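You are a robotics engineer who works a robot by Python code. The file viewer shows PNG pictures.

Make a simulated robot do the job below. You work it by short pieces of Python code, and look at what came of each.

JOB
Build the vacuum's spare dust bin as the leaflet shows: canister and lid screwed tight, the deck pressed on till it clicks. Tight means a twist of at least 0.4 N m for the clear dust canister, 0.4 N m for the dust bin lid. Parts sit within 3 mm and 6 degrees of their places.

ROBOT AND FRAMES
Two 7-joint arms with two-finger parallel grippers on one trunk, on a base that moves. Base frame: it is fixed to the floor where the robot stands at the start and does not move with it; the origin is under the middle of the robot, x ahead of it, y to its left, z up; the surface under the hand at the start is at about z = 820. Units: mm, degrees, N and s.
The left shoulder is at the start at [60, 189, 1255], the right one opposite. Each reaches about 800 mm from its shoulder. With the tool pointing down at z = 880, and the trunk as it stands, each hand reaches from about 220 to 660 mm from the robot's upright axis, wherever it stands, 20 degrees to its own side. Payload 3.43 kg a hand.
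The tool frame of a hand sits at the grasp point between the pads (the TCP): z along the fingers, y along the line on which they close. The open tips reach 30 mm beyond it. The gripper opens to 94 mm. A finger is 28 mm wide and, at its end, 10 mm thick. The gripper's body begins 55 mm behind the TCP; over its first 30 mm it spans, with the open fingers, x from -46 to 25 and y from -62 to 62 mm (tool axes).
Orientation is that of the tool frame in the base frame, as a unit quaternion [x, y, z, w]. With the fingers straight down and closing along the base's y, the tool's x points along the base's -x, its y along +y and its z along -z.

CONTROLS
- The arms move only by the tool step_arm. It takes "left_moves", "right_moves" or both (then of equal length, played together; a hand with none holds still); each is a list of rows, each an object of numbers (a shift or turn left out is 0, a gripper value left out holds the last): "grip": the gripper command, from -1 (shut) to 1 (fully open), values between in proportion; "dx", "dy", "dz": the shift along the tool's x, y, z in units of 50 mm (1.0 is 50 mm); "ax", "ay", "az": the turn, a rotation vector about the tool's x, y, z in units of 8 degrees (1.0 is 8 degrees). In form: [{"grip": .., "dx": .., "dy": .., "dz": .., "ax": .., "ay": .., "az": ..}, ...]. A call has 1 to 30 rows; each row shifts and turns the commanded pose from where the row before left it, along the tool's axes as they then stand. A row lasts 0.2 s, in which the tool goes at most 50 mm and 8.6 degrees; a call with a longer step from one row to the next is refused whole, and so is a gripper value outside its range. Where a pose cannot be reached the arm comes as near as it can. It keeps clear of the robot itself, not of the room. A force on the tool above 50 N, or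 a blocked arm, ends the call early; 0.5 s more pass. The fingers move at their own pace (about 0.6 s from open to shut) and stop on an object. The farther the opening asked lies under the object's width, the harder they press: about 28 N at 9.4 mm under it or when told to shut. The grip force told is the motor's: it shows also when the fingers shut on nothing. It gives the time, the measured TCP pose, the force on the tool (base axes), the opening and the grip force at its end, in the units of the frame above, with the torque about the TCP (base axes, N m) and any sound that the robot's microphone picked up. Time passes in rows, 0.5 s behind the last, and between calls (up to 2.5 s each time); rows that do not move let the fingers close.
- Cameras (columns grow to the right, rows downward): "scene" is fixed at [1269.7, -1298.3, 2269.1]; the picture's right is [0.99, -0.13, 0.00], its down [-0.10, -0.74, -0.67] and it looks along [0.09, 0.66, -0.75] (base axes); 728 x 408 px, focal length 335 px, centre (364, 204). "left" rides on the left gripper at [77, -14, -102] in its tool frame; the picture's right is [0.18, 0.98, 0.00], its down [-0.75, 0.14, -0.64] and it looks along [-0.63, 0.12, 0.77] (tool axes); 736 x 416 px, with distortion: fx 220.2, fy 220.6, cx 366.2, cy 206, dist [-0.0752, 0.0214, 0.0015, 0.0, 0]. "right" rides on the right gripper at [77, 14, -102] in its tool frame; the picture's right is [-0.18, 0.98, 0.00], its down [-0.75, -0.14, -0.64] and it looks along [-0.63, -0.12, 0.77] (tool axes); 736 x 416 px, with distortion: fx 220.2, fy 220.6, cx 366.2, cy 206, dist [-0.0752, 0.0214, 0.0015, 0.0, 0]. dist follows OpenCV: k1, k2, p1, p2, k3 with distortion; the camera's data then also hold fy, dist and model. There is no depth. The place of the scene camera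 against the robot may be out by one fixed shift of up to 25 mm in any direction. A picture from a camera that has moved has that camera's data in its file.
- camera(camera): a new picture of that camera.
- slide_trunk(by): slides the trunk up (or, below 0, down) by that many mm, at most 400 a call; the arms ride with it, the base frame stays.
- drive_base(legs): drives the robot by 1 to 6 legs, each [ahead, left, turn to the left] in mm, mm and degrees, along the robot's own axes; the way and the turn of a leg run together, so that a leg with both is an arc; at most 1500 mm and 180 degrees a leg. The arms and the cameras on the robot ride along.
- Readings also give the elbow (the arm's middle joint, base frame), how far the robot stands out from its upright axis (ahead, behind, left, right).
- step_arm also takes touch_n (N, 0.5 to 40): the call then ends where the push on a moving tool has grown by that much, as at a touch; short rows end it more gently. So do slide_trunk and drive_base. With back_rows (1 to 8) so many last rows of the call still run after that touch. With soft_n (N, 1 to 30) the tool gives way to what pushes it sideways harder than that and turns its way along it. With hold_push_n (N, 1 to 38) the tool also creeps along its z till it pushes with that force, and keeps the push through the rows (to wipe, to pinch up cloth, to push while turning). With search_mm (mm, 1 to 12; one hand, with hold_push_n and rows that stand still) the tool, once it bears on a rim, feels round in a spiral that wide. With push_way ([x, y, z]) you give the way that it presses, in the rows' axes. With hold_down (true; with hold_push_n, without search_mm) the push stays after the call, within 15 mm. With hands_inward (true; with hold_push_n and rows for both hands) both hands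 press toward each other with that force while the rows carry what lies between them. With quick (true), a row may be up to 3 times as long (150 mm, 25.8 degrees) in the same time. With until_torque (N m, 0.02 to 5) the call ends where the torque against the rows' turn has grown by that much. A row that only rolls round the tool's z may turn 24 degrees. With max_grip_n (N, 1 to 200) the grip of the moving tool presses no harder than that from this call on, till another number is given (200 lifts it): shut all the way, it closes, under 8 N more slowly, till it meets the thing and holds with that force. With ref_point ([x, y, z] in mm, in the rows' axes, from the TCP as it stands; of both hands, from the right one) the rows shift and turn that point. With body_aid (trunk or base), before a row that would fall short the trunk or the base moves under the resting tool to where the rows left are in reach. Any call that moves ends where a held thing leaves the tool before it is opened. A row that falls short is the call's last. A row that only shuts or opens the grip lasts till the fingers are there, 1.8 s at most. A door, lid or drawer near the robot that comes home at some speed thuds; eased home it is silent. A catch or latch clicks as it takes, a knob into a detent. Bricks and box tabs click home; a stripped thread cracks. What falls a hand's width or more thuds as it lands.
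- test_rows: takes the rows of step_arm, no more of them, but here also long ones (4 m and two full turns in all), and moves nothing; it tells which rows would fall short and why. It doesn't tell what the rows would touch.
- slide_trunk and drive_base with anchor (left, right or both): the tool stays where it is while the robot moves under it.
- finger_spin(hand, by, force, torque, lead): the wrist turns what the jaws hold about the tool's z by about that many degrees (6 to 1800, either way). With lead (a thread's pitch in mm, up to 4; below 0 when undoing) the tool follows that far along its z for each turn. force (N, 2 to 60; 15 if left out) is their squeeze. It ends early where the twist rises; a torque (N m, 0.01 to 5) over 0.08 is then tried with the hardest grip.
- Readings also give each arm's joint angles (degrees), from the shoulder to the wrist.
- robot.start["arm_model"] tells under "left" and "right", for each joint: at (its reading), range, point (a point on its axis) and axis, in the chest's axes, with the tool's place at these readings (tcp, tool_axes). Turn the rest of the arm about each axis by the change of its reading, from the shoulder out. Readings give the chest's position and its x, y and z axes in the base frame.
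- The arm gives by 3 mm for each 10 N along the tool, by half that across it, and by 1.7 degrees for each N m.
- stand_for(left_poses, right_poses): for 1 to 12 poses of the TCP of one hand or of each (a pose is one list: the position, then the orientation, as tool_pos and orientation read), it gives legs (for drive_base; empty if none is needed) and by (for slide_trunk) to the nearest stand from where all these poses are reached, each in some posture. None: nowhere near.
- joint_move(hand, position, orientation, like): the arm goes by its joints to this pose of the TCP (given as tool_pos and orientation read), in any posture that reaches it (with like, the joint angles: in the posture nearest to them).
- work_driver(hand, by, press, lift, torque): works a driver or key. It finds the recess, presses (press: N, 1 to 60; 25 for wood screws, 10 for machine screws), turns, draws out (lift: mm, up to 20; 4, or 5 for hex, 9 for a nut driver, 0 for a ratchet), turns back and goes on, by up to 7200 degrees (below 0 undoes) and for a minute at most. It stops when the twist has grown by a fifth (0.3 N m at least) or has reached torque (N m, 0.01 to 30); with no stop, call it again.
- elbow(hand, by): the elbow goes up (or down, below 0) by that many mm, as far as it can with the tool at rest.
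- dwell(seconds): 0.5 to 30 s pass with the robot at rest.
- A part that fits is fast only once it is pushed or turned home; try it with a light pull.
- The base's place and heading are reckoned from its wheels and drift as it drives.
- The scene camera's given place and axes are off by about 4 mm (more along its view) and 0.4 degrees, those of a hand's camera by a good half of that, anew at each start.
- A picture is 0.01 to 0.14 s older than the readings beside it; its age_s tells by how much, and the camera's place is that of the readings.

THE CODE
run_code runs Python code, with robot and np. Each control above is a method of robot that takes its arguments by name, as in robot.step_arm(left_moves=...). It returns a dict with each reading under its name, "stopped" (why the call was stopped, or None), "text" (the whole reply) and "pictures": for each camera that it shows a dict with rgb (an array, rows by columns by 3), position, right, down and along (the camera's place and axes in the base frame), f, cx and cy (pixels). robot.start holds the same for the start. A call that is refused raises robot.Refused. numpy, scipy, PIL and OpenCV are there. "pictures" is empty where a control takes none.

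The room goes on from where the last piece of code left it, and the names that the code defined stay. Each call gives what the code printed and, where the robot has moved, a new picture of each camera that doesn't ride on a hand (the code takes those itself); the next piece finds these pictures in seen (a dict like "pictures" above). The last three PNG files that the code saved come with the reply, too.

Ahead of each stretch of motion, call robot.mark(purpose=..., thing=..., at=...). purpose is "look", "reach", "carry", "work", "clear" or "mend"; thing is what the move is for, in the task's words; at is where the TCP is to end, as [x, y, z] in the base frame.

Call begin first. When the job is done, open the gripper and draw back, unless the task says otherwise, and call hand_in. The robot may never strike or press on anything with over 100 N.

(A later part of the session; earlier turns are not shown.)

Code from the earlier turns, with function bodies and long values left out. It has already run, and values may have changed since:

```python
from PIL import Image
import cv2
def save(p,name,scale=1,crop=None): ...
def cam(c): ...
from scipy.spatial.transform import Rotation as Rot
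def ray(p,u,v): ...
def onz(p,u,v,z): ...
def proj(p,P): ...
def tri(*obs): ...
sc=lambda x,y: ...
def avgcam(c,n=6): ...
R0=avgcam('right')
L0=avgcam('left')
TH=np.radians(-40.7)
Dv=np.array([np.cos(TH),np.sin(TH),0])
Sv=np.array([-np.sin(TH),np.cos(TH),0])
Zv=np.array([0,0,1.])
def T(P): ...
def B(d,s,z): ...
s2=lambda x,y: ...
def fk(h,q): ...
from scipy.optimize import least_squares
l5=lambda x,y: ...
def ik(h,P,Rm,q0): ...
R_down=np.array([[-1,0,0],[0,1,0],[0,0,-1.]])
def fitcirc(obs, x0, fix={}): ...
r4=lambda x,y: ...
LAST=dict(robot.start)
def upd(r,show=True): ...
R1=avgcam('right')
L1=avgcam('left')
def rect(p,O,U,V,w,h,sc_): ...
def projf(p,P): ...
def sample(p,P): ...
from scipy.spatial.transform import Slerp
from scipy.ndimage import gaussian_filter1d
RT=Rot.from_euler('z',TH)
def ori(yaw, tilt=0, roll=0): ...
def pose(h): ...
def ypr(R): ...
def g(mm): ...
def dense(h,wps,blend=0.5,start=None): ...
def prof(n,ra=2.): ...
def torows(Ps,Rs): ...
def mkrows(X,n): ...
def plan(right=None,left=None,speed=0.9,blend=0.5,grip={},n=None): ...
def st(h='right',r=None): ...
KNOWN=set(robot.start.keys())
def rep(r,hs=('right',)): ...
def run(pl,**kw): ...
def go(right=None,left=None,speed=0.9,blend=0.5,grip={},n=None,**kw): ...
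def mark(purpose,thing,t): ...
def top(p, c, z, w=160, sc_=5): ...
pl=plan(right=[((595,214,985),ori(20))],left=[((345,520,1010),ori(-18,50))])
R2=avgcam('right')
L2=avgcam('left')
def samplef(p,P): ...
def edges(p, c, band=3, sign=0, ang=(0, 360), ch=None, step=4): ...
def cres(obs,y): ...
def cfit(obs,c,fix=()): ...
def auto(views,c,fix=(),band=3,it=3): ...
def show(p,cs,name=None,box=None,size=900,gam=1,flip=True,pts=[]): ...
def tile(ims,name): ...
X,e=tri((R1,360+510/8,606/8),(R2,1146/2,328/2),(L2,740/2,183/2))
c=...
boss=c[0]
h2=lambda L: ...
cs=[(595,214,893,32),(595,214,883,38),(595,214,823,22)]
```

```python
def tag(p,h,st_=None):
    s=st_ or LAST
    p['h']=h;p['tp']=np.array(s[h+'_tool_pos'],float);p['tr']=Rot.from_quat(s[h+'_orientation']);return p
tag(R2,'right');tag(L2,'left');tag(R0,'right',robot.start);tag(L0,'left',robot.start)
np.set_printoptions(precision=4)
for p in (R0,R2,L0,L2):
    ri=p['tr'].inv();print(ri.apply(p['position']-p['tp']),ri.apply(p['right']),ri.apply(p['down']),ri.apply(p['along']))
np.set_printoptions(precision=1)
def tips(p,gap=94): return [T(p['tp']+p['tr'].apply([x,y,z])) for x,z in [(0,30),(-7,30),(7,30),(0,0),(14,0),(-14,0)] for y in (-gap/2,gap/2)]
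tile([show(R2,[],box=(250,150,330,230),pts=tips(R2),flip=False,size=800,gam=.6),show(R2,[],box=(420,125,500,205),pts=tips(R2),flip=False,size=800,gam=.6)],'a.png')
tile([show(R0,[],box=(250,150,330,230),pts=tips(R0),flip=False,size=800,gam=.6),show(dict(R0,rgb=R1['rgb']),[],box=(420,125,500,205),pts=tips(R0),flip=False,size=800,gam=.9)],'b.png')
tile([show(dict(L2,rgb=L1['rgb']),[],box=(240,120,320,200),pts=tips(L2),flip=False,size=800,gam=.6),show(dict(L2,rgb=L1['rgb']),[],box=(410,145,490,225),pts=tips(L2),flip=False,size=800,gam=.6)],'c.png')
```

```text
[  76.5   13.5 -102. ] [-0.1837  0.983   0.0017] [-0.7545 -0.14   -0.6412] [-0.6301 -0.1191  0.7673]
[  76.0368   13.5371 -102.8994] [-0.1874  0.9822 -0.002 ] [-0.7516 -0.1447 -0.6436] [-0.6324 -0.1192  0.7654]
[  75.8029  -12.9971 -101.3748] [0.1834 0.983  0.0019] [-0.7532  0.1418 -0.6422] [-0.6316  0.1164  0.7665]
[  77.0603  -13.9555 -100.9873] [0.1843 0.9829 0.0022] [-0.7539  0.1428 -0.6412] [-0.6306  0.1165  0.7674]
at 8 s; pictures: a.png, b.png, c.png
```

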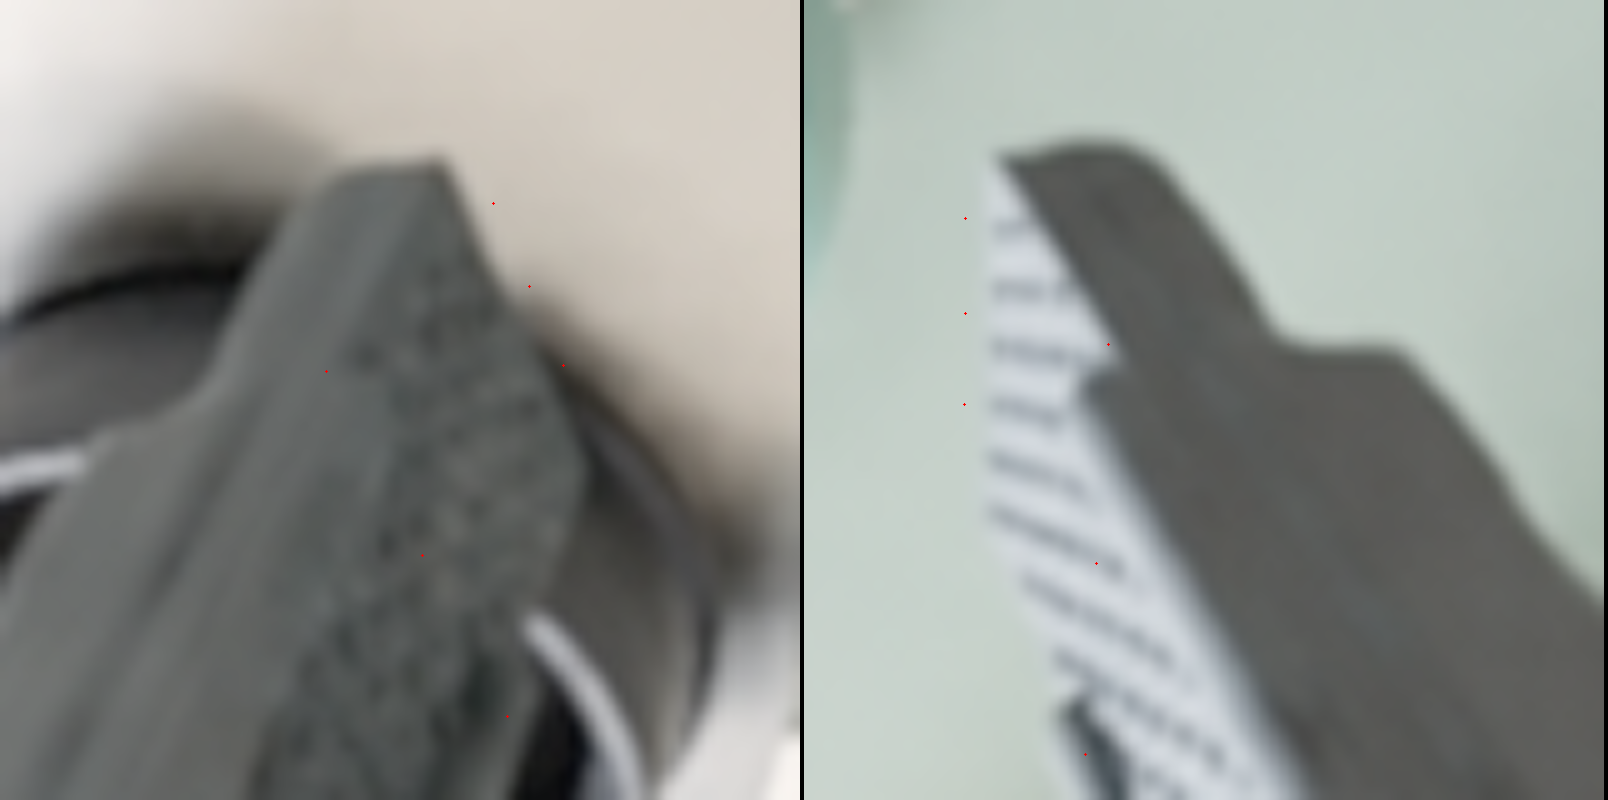

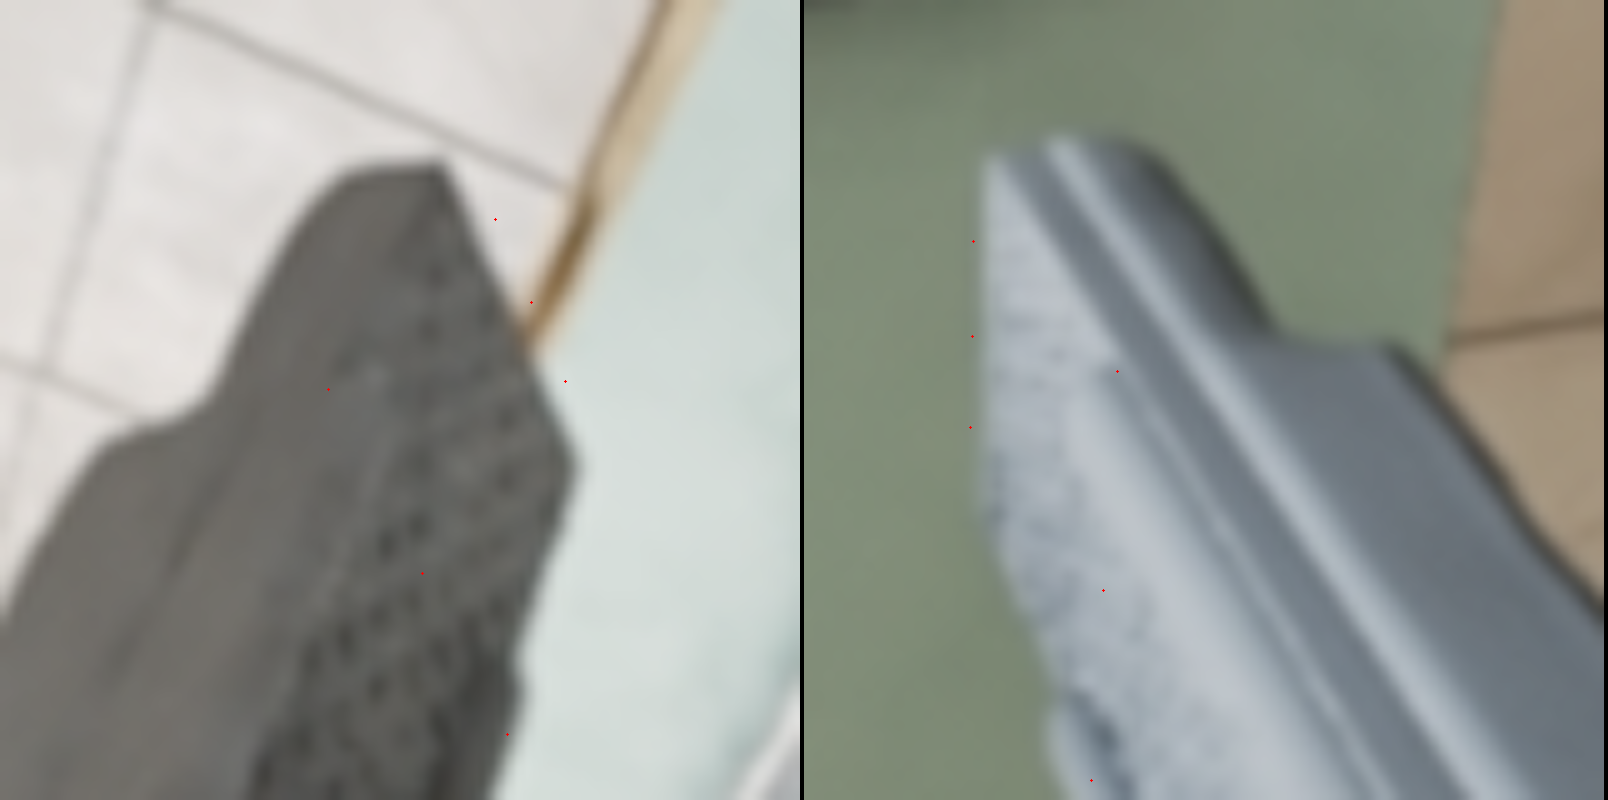

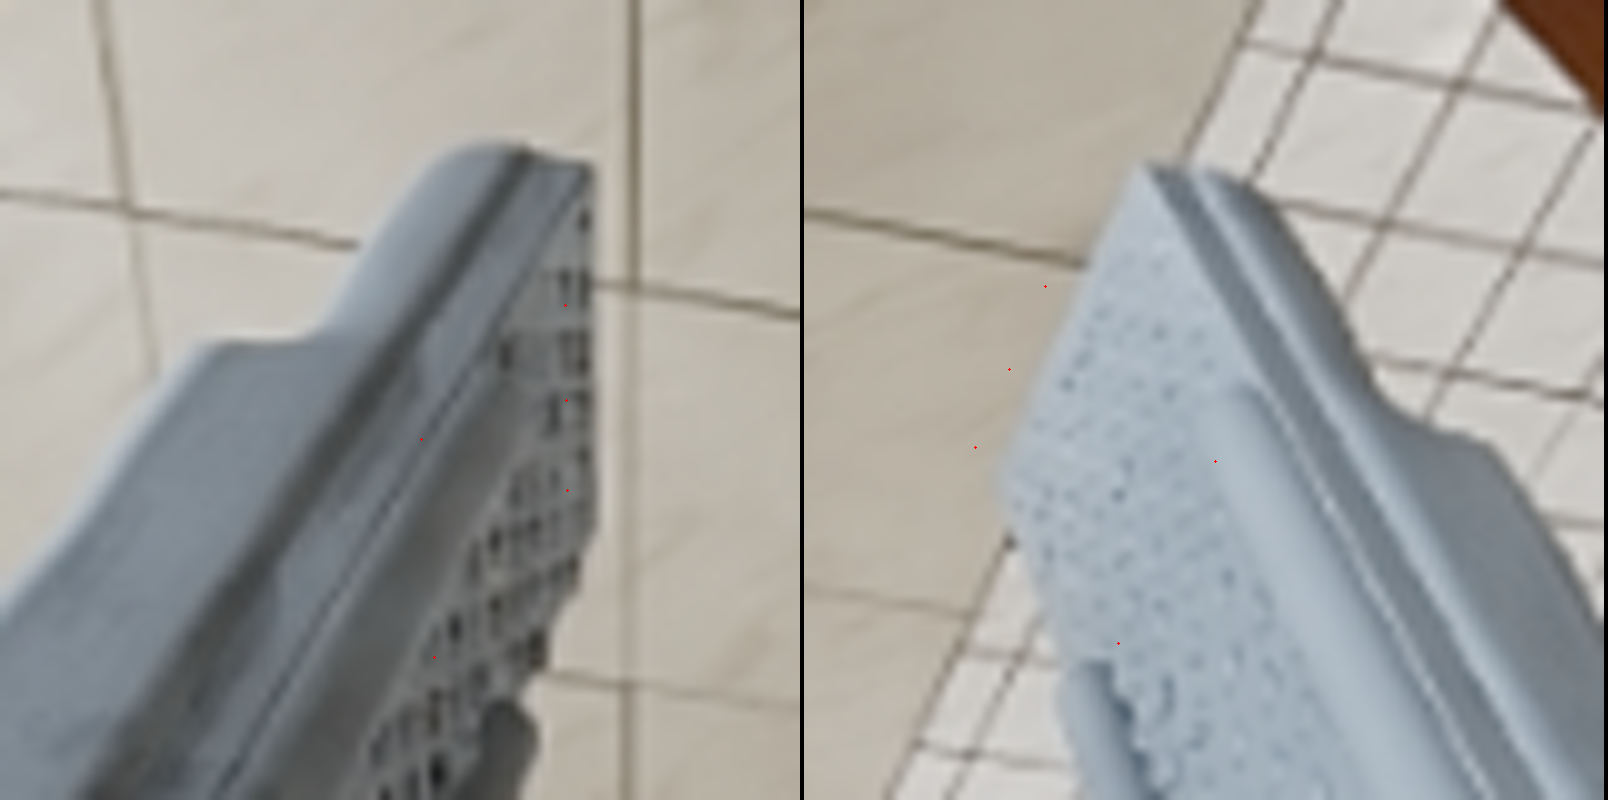

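```python
r=robot.camera(camera='right');print(r['text']);print(r.keys())
print(r['pictures']['right']['position'],R2['position'],LAST['right_tool_pos'],LAST['right_orientation'])
```

```text
taken
dict_keys(['stopped', 'text', 'taken', 'pictures'])
[ 515.8 -205.9 1079.3] [ 515.8 -205.9 1079.3] [589.9, -226.2, 976.1] [0.045, 0.999, 0.0, -0.002]
at 8 s; pictures: none, as the robot has not moved
```

```python
NOM={'right':(np.array([76.6,13.8,-102.]),np.array([[-0.1836,0.983,0.0],[-0.7545,-0.1409,-0.641],[-0.6301,-0.1177,0.7675]])),
     'left':(np.array([76.6,-13.8,-102.]),np.array([[0.1836,0.983,0.0],[-0.7545,0.1409,-0.641],[-0.6301,0.1177,0.7675]]))}
CAL={'right':np.zeros(6),'left':np.zeros(6)}
def toolcam(h,cal):
    t,A=NOM[h];A=Rot.from_rotvec(np.radians(cal[3:])).apply(A)
    return dict(R2,position=t+cal[:3],right=A[0],down=A[1],along=A[2])
FO={'right':np.array([(294.3,165.8),(307.8,196.5),(438.5,140.5),(437.7,177),(231.3,279.7),(283.2,275.3),(428.7,260),(494.3,252)]),
    'left':np.array([(299.5,136.0),(299.8,172.8),(444.0,161.0),(429.7,192.3),(249.5,243.2),(314.5,251.5),(459.7,267.7),(510.3,272.5)])}
def fpts(y):
    w,gp,zt,sx,sz,y1,y2=y
    return np.array([(w,-gp,zt),(-w,-gp,zt),(w,gp,zt),(-w,gp,zt),(sx,-y2,sz),(sx,-y1,sz),(sx,y1,sz),(sx,y2,sz)])
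def fres(x):
    out=[]
    for i,h in enumerate(('right','left')):
        c=x[6*i:6*i+6];out+=[((np.stack(projf(toolcam(h,c),fpts(x[12:19])),1)-FO[h])/0.4).ravel(),c/np.array([2,2,2,.2,.2,.2])]
    out.append([(x[14]-30)/.7,(x[15]-25)/2,(x[13]-47.5)/1])
    return np.concatenate(out)
s=least_squares(fres,np.r_[np.zeros(12),13.5,48,30,25,-60,20,40]);XF=s.x
np.set_printoptions(precision=2);print(s.x,s.cost);np.set_printoptions(precision=1)
CAL['right']=s.x[:6];CAL['left']=s.x[6:12]
def recal(p,h=None,cal=None):
    h=h or p['h'];p['h']=h
    if 'raw' not in p: p['raw']=(np.array(p['position']),np.array([p['right'],p['down'],p['along']]))
    pos,A=p['raw'];t,An=NOM[h]
    R=Rot.from_matrix(A.T@An);tp=pos-R.apply(t);p['tp']=tp;p['tr']=R
    c=toolcam(h,CAL[h] if cal is None else cal)
    p['position']=tp+R.apply(c['position'])
    for k in ('right','down','along'): p[k]=R.apply(c[k])
    return p
for p in (R0,R1,R2): recal(p,'right')
for p in (L0,L1,L2): recal(p,'left')
def pic(h,n=5): return recal(avgcam(h,n),h)
for p in (R1,R2,L2): print(T(p['tp']),ypr(p['tr']))
c0=np.array([528.5,465,845.7,17.5])
for vs in ([R1,R2],[R1,L2],[R2,L2]): print(auto([(p,dict(sign=-1)) for p in vs],c0))
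fo=[(R2,h2([(682,280),(702,231),(760,212),(818,234),(838,280),(813,335),(757,356),(702,332)])),(L2,h2([(474,266),(548,270),(511,264),(520,278)]))]
print(cfit(fo,(595,222,895,34)))
save(L2,'l.png',12,(215,80,290,150))
save(R2,'r.png',8,(320,80,440,190))
```

```text
[  0.02   0.12   0.58   0.13   0.18  -0.02  -1.95  -2.54  -0.65   0.09
  -0.25   0.18  13.58  48.08  30.01  24.13 -64.33  21.69  39.53] 7.1495706651437905
[ 603.   484.2 1047.4] [90.8  0.   0. ]
[595.7 213.4 977.3] [35.3 -0.   0.1]
[ 343.9  520.6 1011.3] [-18.1  49.9   0. ]
(array([530.3, 462.9, 850.6,  17.1]), 0.2)
(array([529.6, 463.1, 848.7,  17.3]), 0.16)
(array([531.3, 467.6, 846.6,  17.9]), 0.38)
(array([596.2, 226.7, 892.6,  34.5]), 0.18)
at 8 s; pictures: l.png, r.png
```

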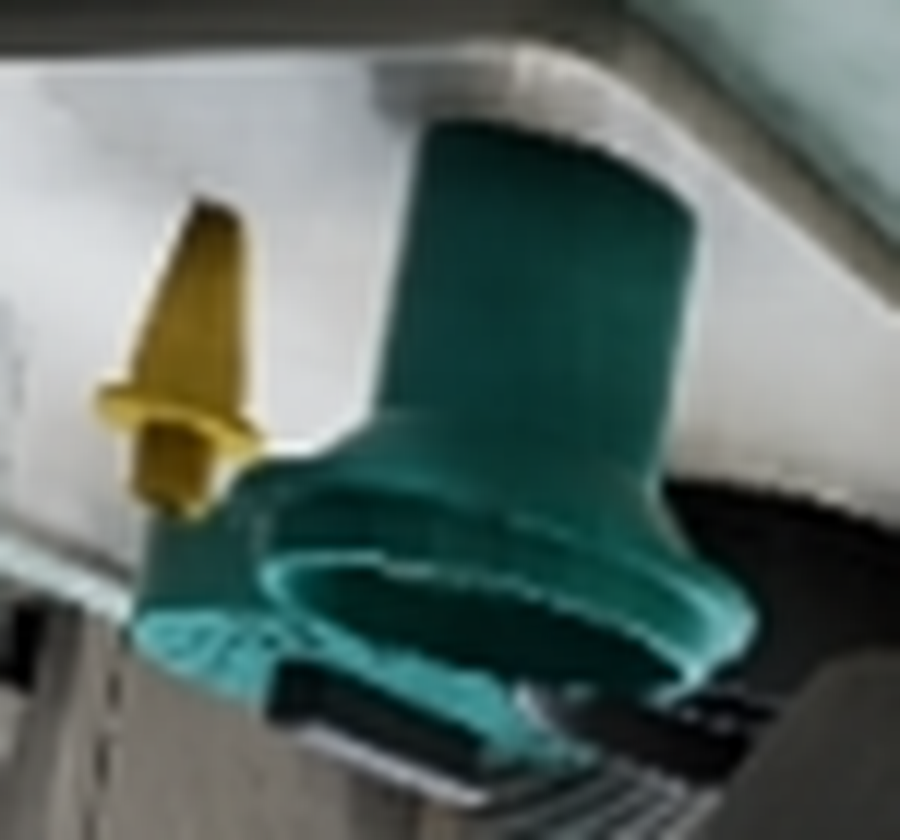

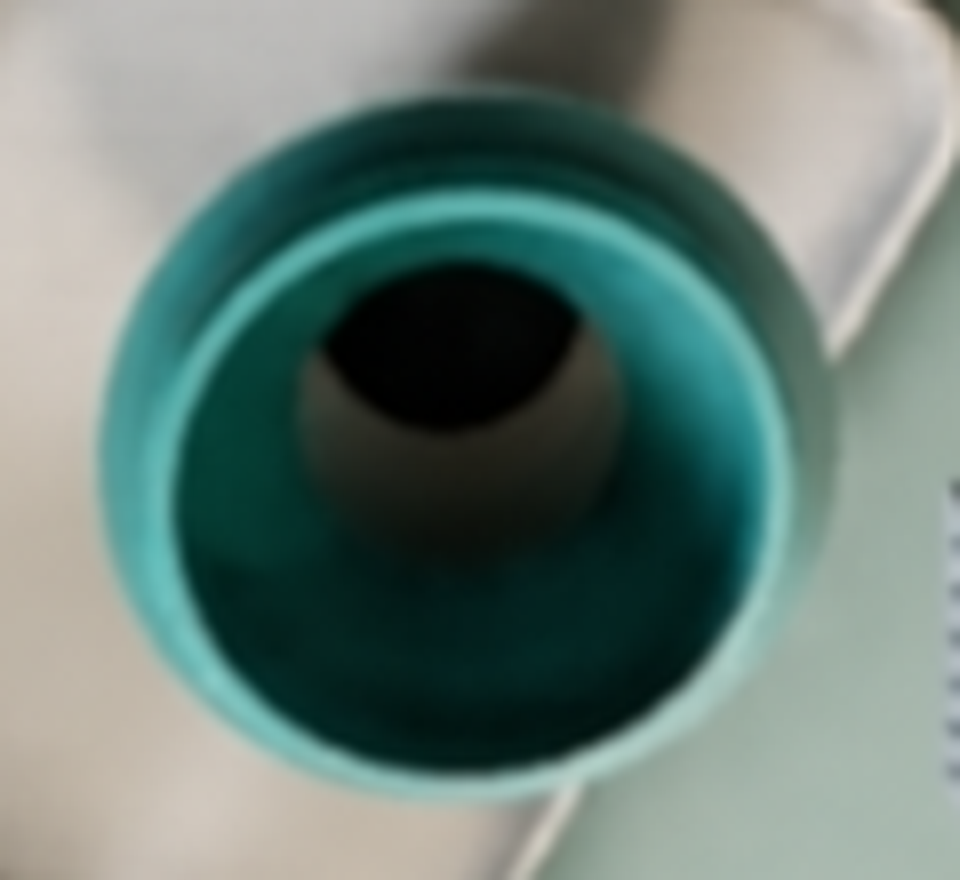

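```python
teal=lambda I:I[...,0]
print(auto([(R2,dict(sign=1,ch=teal,ang=(100,330)))],(596,226.7,880,43),fix=(2,)))
print(auto([(R2,dict(sign=1))],(596,226.7,893,33.5),fix=(2,)))
mark('reach','funnel tube',(596,226,895))
go(right=[((596,226.5,932),ori(35))],speed=.5)
R3=pic('right');print(T(R3['tp']),ypr(R3['tr']))
for p in (R2,R3): print(auto([(p,dict(sign=1))],(596,226.7,893,33.5),fix=(2,)))
print(auto([(R2,dict(sign=1)),(R3,dict(sign=1))],(596,226.7,893,33.5)))
print(auto([(p,dict(sign=1,ch=teal,ang=(140,290))) for p in (R2,R3)],(596,226.7,880,43)))
save(R3,'r.png',2)
```

```text
(array([598. , 226.3, 880. ,  43.7]), 0.11)
(array([596.6, 225.4, 893. ,  33.2]), 0.1)
  >> ["right joints allow a turn about the tool's z of: [200.0, -300.0]"]
right t 9.0 T [596.2 227.1 931. ] ypr [34.4  0.1  0. ] F [0.7 0.1 0. ] M [-0.02, -0.01, 0.01] gap 94.0 0.0 q [ 88.6  26.2  48.  113.   -0.6  -7.3 -31.6] chest z 1257.5
[596.8 226.4 931.7] [34.4  0.2 -0. ]
(array([596.6, 225.4, 893. ,  33.2]), 0.1)
(array([597. , 223.8, 893. ,  33.6]), 0.12)
(array([594. , 223.6, 899.5,  32. ]), 0.28)
(array([589.8, 221.1, 899.8,  38.8]), 0.22)
at 9 s; pictures: scene, r.png
```

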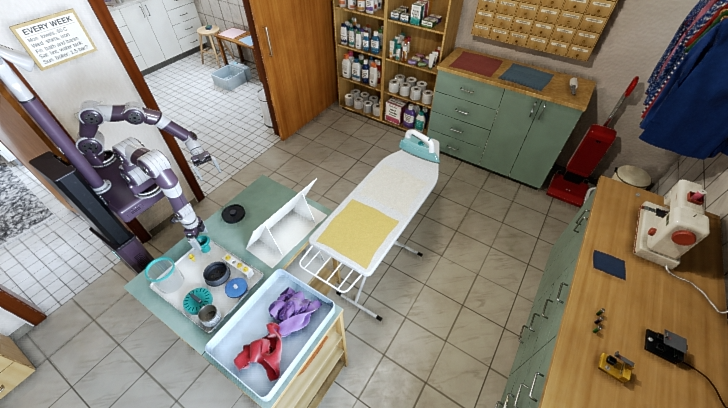

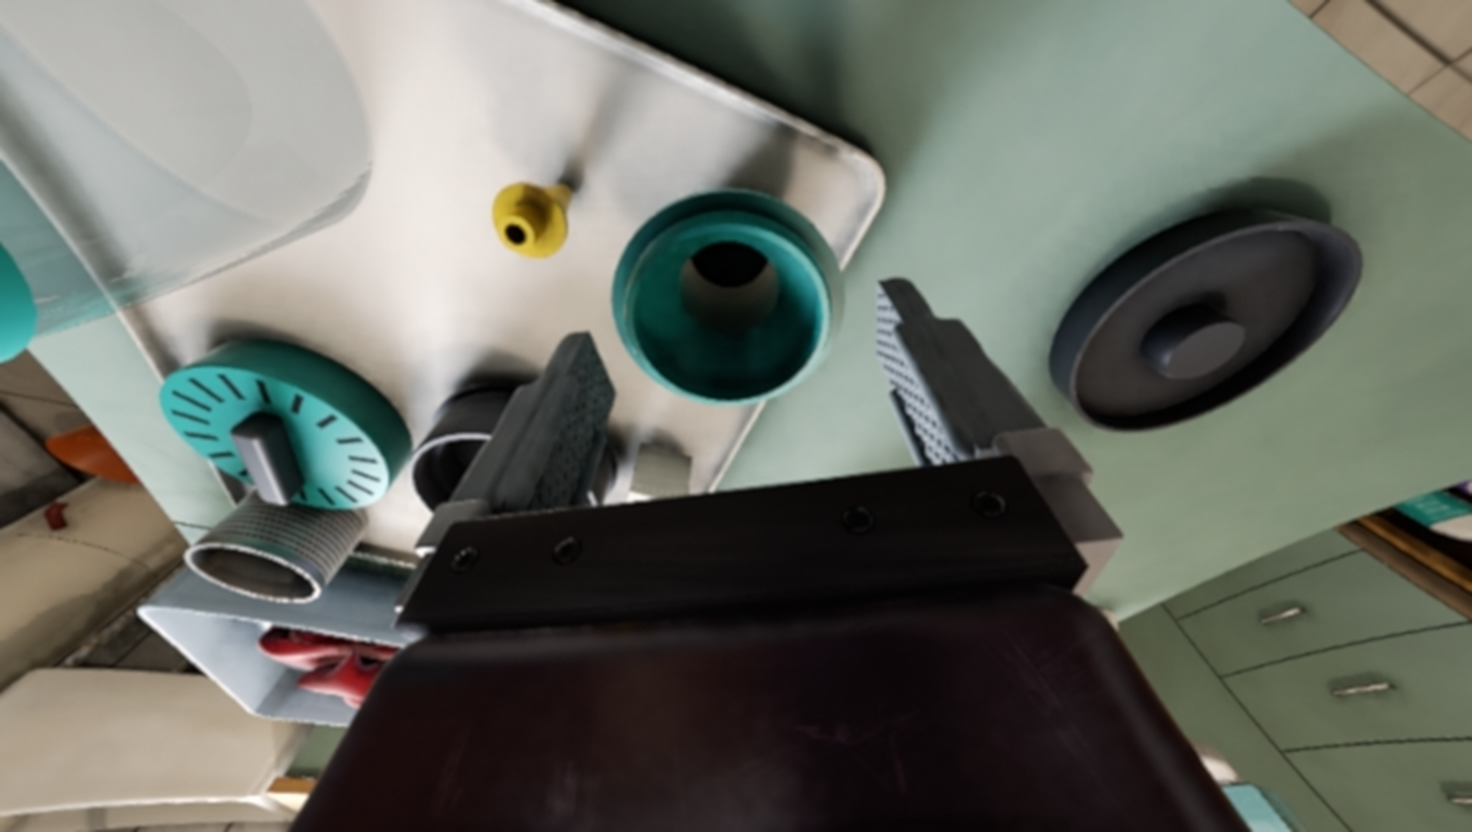

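```python
MASK={}
m=np.full((416,736),255,np.uint8)
cv2.fillPoly(m,[np.array([(130,416),(190,315),(205,255),(222,245),(255,185),(283,158),(300,160),(314,196),(300,246),(452,228),(432,180),(432,134),(458,133),(488,157),(522,208),(542,212),(568,268),(556,305),(632,416)])],0);MASK['right']=m
MASK['left']=cv2.erode(np.roll(np.roll(m[:,::-1],2,1),-4,0),np.ones((5,5)));MASK['left'][-6:]=0
def gray(p): return cv2.createCLAHE(3,(6,4)).apply(cv2.cvtColor(np.clip(p['rgb'],0,255).astype(np.uint8),cv2.COLOR_RGB2GRAY))
sift=cv2.SIFT_create(contrastThreshold=0.02)
def feats(p):
    if 'kp' not in p:
        k,d=sift.detectAndCompute(gray(p),MASK[p['h']]);p['kp']=np.array([q.pt for q in k])+.25;p['de']=d
    return p['kp'],p['de']
def match(a,b):
    ka,da=feats(a);kb,db=feats(b)
    ms=[m for m,n in cv2.BFMatcher().knnMatch(da,db,2) if m.distance<.72*n.distance]
    return ka[[m.queryIdx for m in ms]],kb[[m.trainIdx for m in ms]]
ua,ub=match(R2,R3);print(len(ua))
da=np.array([ray(R2,*u)[1] for u in ua]);db=np.array([ray(R3,*u)[1] for u in ub])
def ep(x):
    t=R3['position']+x[3:]-R2['position'];n=np.cross(t,da);n/=np.linalg.norm(n,axis=1)[:,None]
    return (Rot.from_rotvec(np.radians(x[:3])).apply(db)*n).sum(1)*220
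print(np.median(abs(ep(np.zeros(6)))))
s=least_squares(lambda x:np.r_[ep(x),x[3:]*.3],np.zeros(6),loss='cauchy',f_scale=.4);print(np.round(T(s.x[:3]),2).tolist(),T(s.x[3:]),np.median(abs(s.fun)))
c,_=auto([(R3,dict(sign=1))],(596,224.7,893,33.5),fix=(2,))
c2,_=auto([(R3,dict(sign=1,ch=teal,ang=(130,300)))],(596,224.7,880,43),fix=(2,));print(c2)
for z in (882,884,886): print([auto([(p,dict(sign=1,ch=teal,ang=(130,300)))],(596,224.7,z,42.5),fix=(2,)) for p in (R2,R3)])
show(R3,[c,c2],'a.png',flip=False)
L3=pic('left');show(L3,[(596,224,893,35),(596,224,882,43),(596,224,823,22)],'b.png',pts=tips(R3))
```

```text
122
0.6476269417393713
[0.26, 0.07, -0.06] [0.2 0.9 0.3] 0.3012130721643873
[598.9 224.9 880.   44.4]
[(array([597.2, 225.8, 882. ,  43.2]), 0.11), (array([597.9, 224.5, 882. ,  43.9]), 0.09)]
[(array([596.5, 225.4, 884. ,  42.8]), 0.11), (array([597. , 224.1, 884. ,  43.3]), 0.1)]
[(array([595.7, 224.9, 886. ,  42.3]), 0.11), (array([596. , 223.7, 886. ,  42.7]), 0.09)]
at 9 s; pictures: a.png, b.png
```

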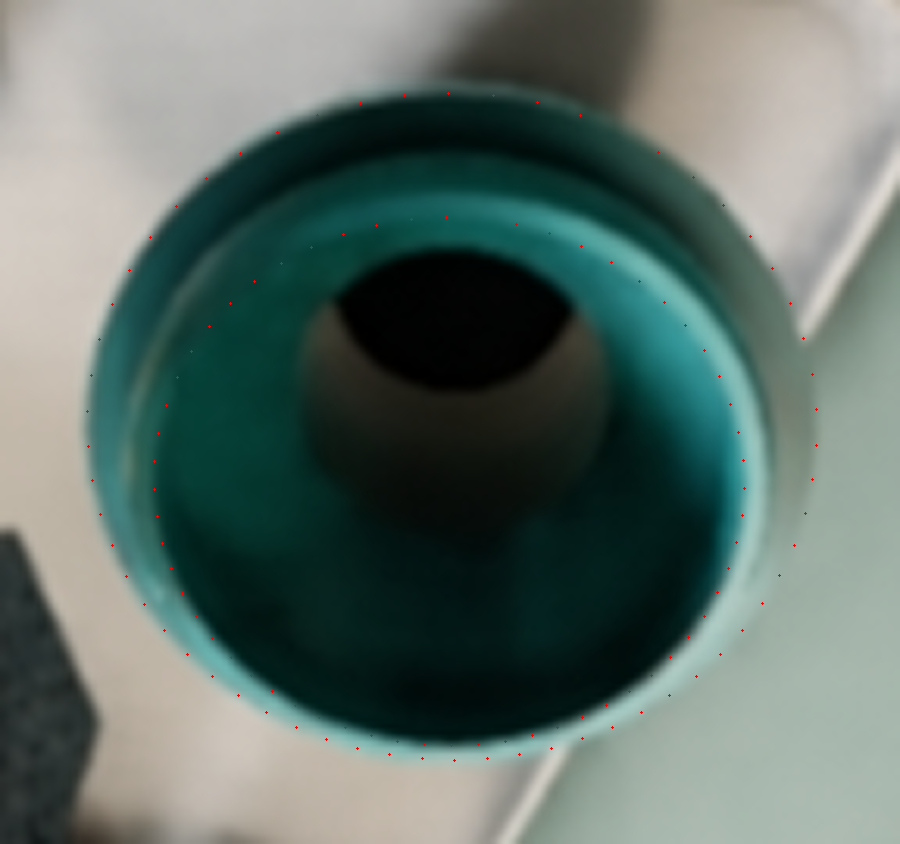

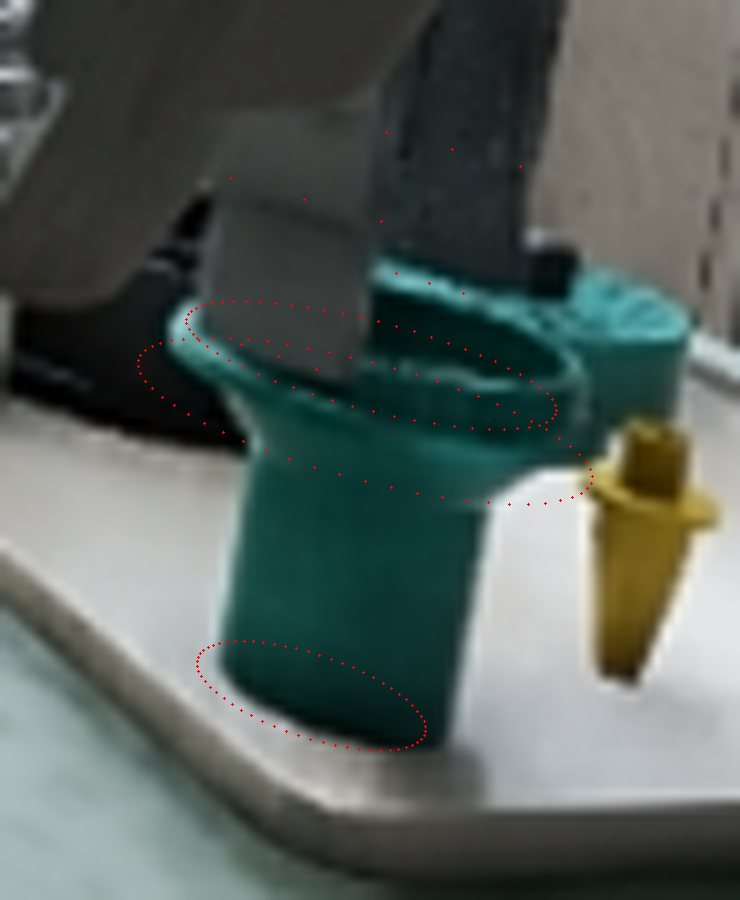

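```python
c,_=auto([(R3,dict(sign=1))],(594,222.5,899.5,32),fix=(2,))
c2,_=auto([(R3,dict(sign=1,ch=teal,ang=(130,300)))],(594,222.5,891,41.3),fix=(2,));print(c,c2)
def intool(p,t): return p['tr'].inv().apply(B(*t[:3])-p['tp'])
print(intool(R3,c),intool(R3,c2))
def tips(p,gap=96): return [T(p['tp']+p['tr'].apply([x,y,30])) for x in (-13.5,0,13.5) for y in (-gap/2,gap/2)]
show(L3,[(*c[:3],34.5),c2,(*c[:2],823,21.5),(*c[:2],870,21.5)],'b.png',pts=tips(R3),gam=.7)
```

```text
[593.7 222.5 899.5  32. ] [593.6 222.7 891.   41.2]
[ 4.9 -1.4 32.2] [ 4.9 -1.2 40.7]
at 9 s; pictures: b.png
```

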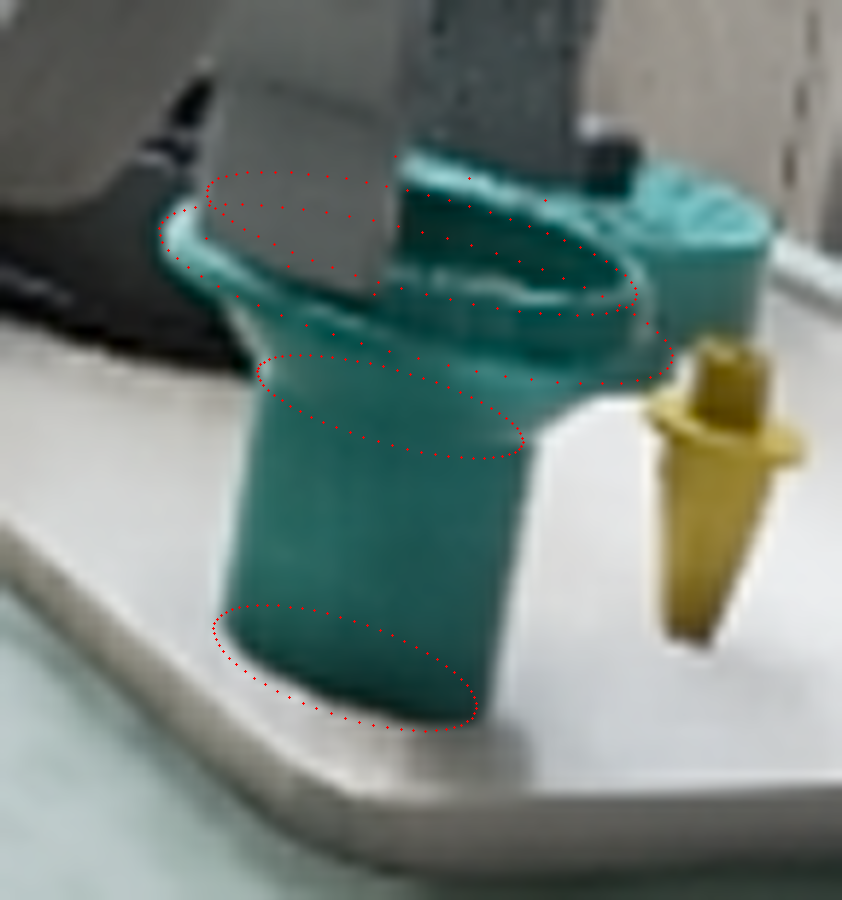

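```python
def rel(p,t,h='right'):
    # target given in the frame of picture p's pose -> same step applied to the reading
    return np.array(t,float)+T(pose(h)[0]-p['tp'])
def relo(p,R,h='right'): return R*p['tr'].inv()*pose(h)[1]
pl=plan(right=[(rel(R3,(593.3,222.3,906)),relo(R3,ori(34.4)))],speed=.3)
pl['right_moves']+=[{'grip':-1}]
run(pl,max_grip_n=20)
R4=pic('right');L4=pic('left');print(T(R4['tp']),ypr(R4['tr']))
c,e=auto([(R4,dict(sign=1,ang=[(-20,90),(150,280)]))],(594,222.5,900,32),fix=(2,));print(c,e,intool(R4,c))
c2,e=auto([(R4,dict(sign=1,ch=teal,ang=(150,280)))],(594,222.5,891.5,41.1),fix=(2,3));print(c2,e,intool(R4,c2))
tile([show(R4,[c,c2],size=800,gam=.7),show(L4,[(*c[:3],34.5),c2,(*c[:2],823,21.5)],size=800,gam=.7)],'a.png')
```

```text
>> ["right joints allow a turn about the tool's z of: [200.0, -300.0]"]
right t 10.8 T [592.5 221.8 906.1] ypr [34.4 -0.1  0.1] F [ 0.2 -0.8  0.3] M [-0.02, -0.01, 0.02] gap 80.1 18.1 q [ 89.6  31.   49.9 109.4  -0.3 -10.2 -33.1] chest z 1257.5
[592.6 221.5 907.5] [34.4 -0.1  0.1]
[593.6 222.1 900.   32.1] 0.15 [-1.2 -0.1  7.5]
[592.9 222.  891.5  41.1] 0.19 [-0.5  0.2 16. ]
at 11 s; pictures: scene, a.png
```

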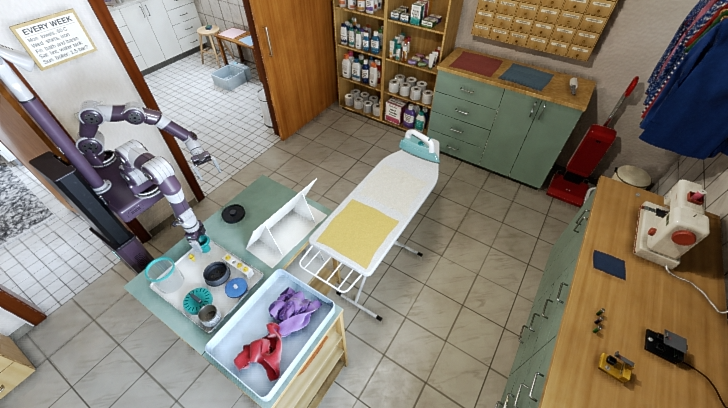

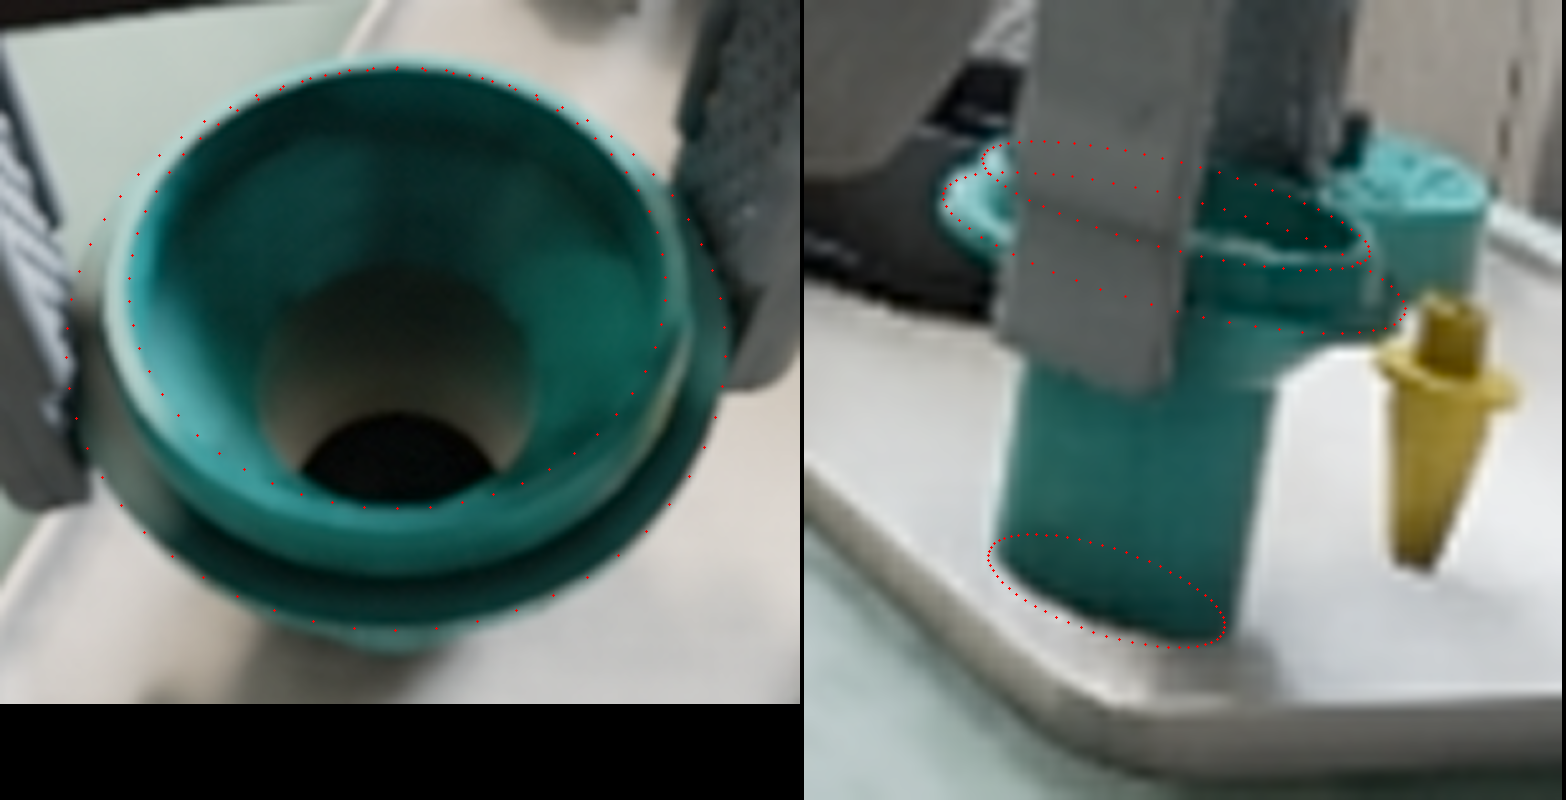

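```python
mark('carry','funnel tube',(529.5,463,910))
go(right=[((592,226,950),ori(34.4)),((540,430,955),ori(34.4)),((529.3,462.8,938),ori(34.4))],speed=.8,blend=.4)
R5=pic('right');L5=pic('left');print(T(R5['tp']),ypr(R5['tr']))
c,e=auto([(R5,dict(sign=1,ang=[(-20,90),(150,280)]))],(*T(R5['tp'])[:2],R5['tp'][2]-7.5,32),fix=(2,));print(c,e,intool(R5,c))
cs=[(*c[:2],c[2]-76,21.5),(529.8,463.2,849,17.3),(529.8,463.2,843,62.5)]
show(R5,[c]+cs,'a.png',gam=.6);show(L5,[c]+cs,'b.png',size=1100,gam=.6)
```

```text
>> ["right joints allow a turn about the tool's z of: [310.0, -350.0]"]
right t 13.2 T [528.3 463.7 938.4] ypr [34.4 -0.2  0.1] F [ 0.5 -0.5 -1.1] M [-0.01, 0.0, 0.04] gap 80.0 18.0 q [ 34.7  32.   38.7 105.8   1.7   3.5  19.9] chest z 1258.0
[528.1 464.3 938.6] [34.4 -0.2  0.1]
[529.2 465.2 931.1  32. ] 0.22 [-1.4  0.1  7.5]
at 13 s; pictures: scene, a.png, b.png
```

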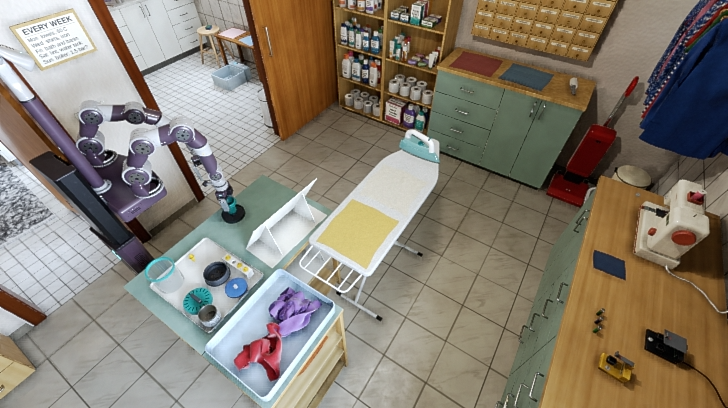

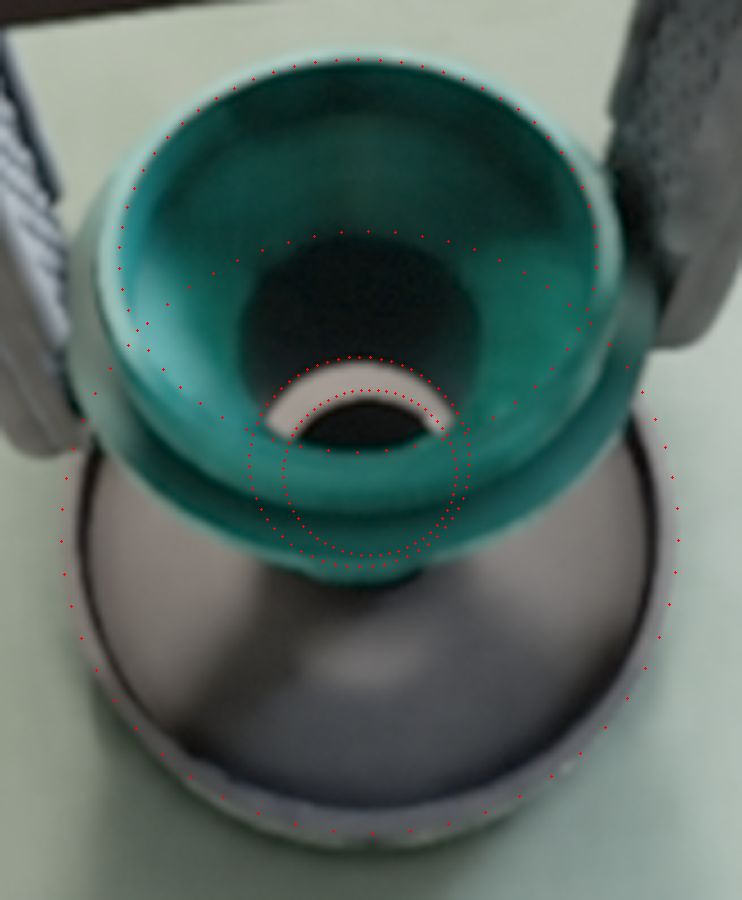

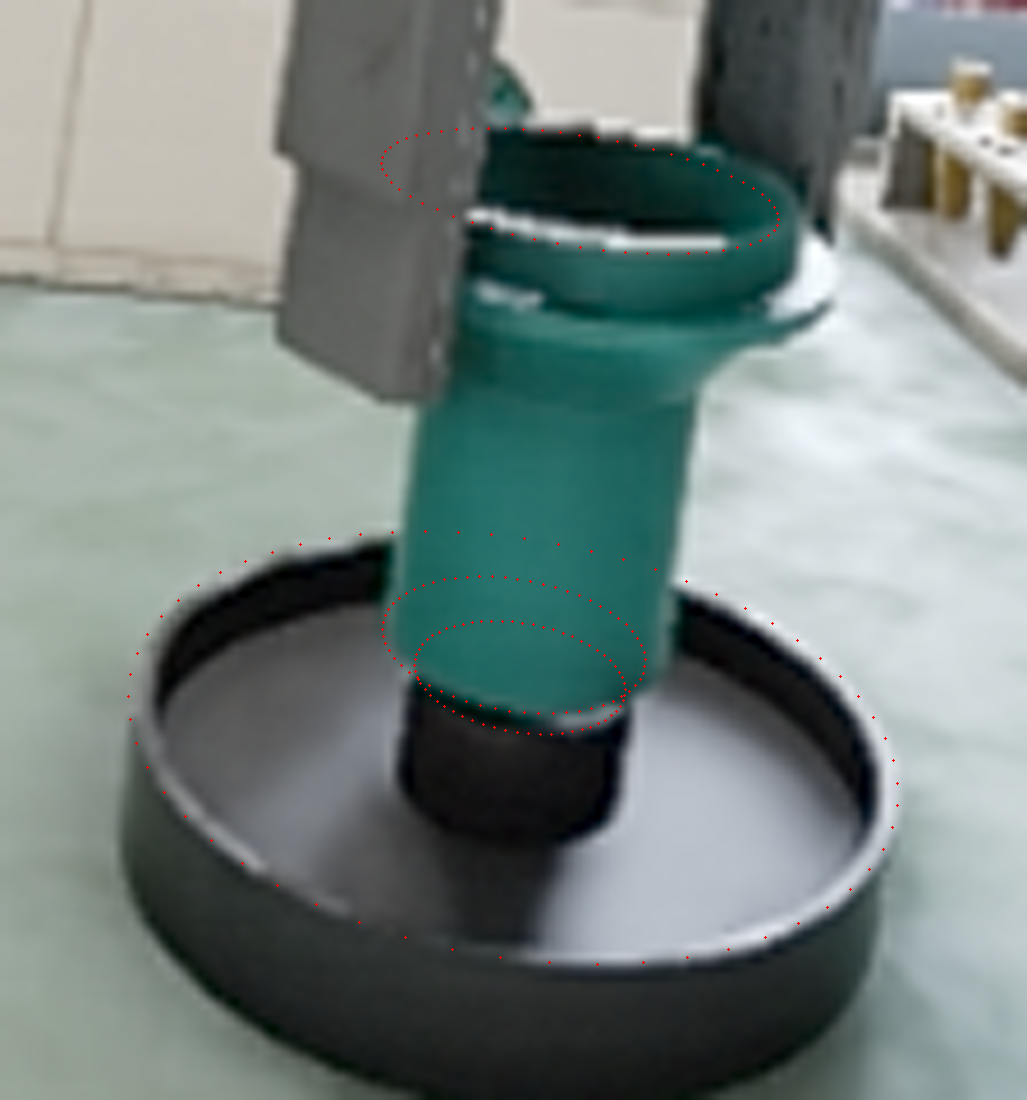

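```python
def side(p,c,z0,z1,w=150,k=7,grid=True):
    a=B(c[0],c[1],0)-p['position'];a[2]=0;a/=np.linalg.norm(a);U=np.cross(a,Zv)
    im=rect(p,B(c[0],c[1],z1)-U*w/2,U,-Zv,w,z1-z0,k)
    return im,T(U)
def sil(p,c,z,r,band=4):
    a=B(c[0],c[1],0)-p['position'];a[2]=0;a/=np.linalg.norm(a);U=np.cross(a,Zv)
    out=[]
    for sg in (-1,1):
        xs=sg*r+np.arange(-band,band,.1);zs=z+np.arange(-2,2.1,.5)
        I=samplef(p,B(c[0],c[1],0)+xs[None,:,None]*U+zs[:,None,None]*Zv).mean(0)
        out.append(xs[np.linalg.norm(gaussian_filter1d(I,3,axis=0,order=1,mode='nearest'),axis=1).argmax()])
    return np.array([z,(out[0]+out[1])/2,(out[1]-out[0])/2])
def gm(im,gam=.6): return (255*(im/255)**gam).astype(np.uint8)
A0=np.array([529.8,463.2])
im,U=side(L5,A0,790,950);print(U)
for z in (893,885,875,865,856): print('tube',sil(L5,A0,z,22.5))
for z in (842,836,830): print('boss',sil(L5,A0,z,18.5),sil(L2,A0,z,18.5))
for z in (862,852,842,832): print('tray',sil(L3,(593.6,222.5),z,22.5),sil(L4,(593.6,222.1),z,22.5))
for z in (841,843,845): print([auto([(p,dict(sign=1,ang=an))],(*A0,z,59.5),fix=(2,)) for p,an in ((R5,(110,310)),(R1,(0,360)),(L2,(-100,60)))])
tile([gm(im),gm(top(R5,A0,843,150,7))],'a.png')
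tile([show(p,[c],box=(290,80,440,230),size=800,gam=.7) for p in (R4,R5)],'b.png')
```

```text
[-0.3 -1.   0. ]
tube [893.    1.6  20.8]
tube [885.   -0.4  22.6]
tube [875.   -0.   22.6]
tube [865.    0.1  23.2]
tube [856.    0.1  23.5]
boss [842.    0.7  18.6] [842.    0.5  18.6]
boss [836.    0.6  18.6] [836.    0.5  18.8]
boss [830.    0.6  18.6] [830.    0.6  18.6]
tray [862.    1.5  22.3] [862.    1.6  21.9]
tray [852.    1.5  22.2] [852.    1.2  22.2]
tray [842.    1.4  22.2] [842.    1.2  22.1]
tray [832.    1.3  22.2] [832.    1.1  22.2]
[(array([530.2, 463.9, 841. ,  59.9]), 0.3), (array([529.3, 463.7, 841. ,  60. ]), 0.2), (array([532.7, 462.1, 841. ,  60.3]), 0.27)]
[(array([529.4, 463.6, 843. ,  59.3]), 0.29), (array([529.7, 463.4, 843. ,  59.6]), 0.19), (array([528.8, 463.9, 843. ,  60.4]), 0.35)]
[(array([528.7, 463.3, 845. ,  58.7]), 0.27), (array([530. , 463.1, 845. ,  59.3]), 0.18), (array([525.4, 464.1, 845. ,  59.1]), 0.19)]
at 13 s; pictures: b.png
```

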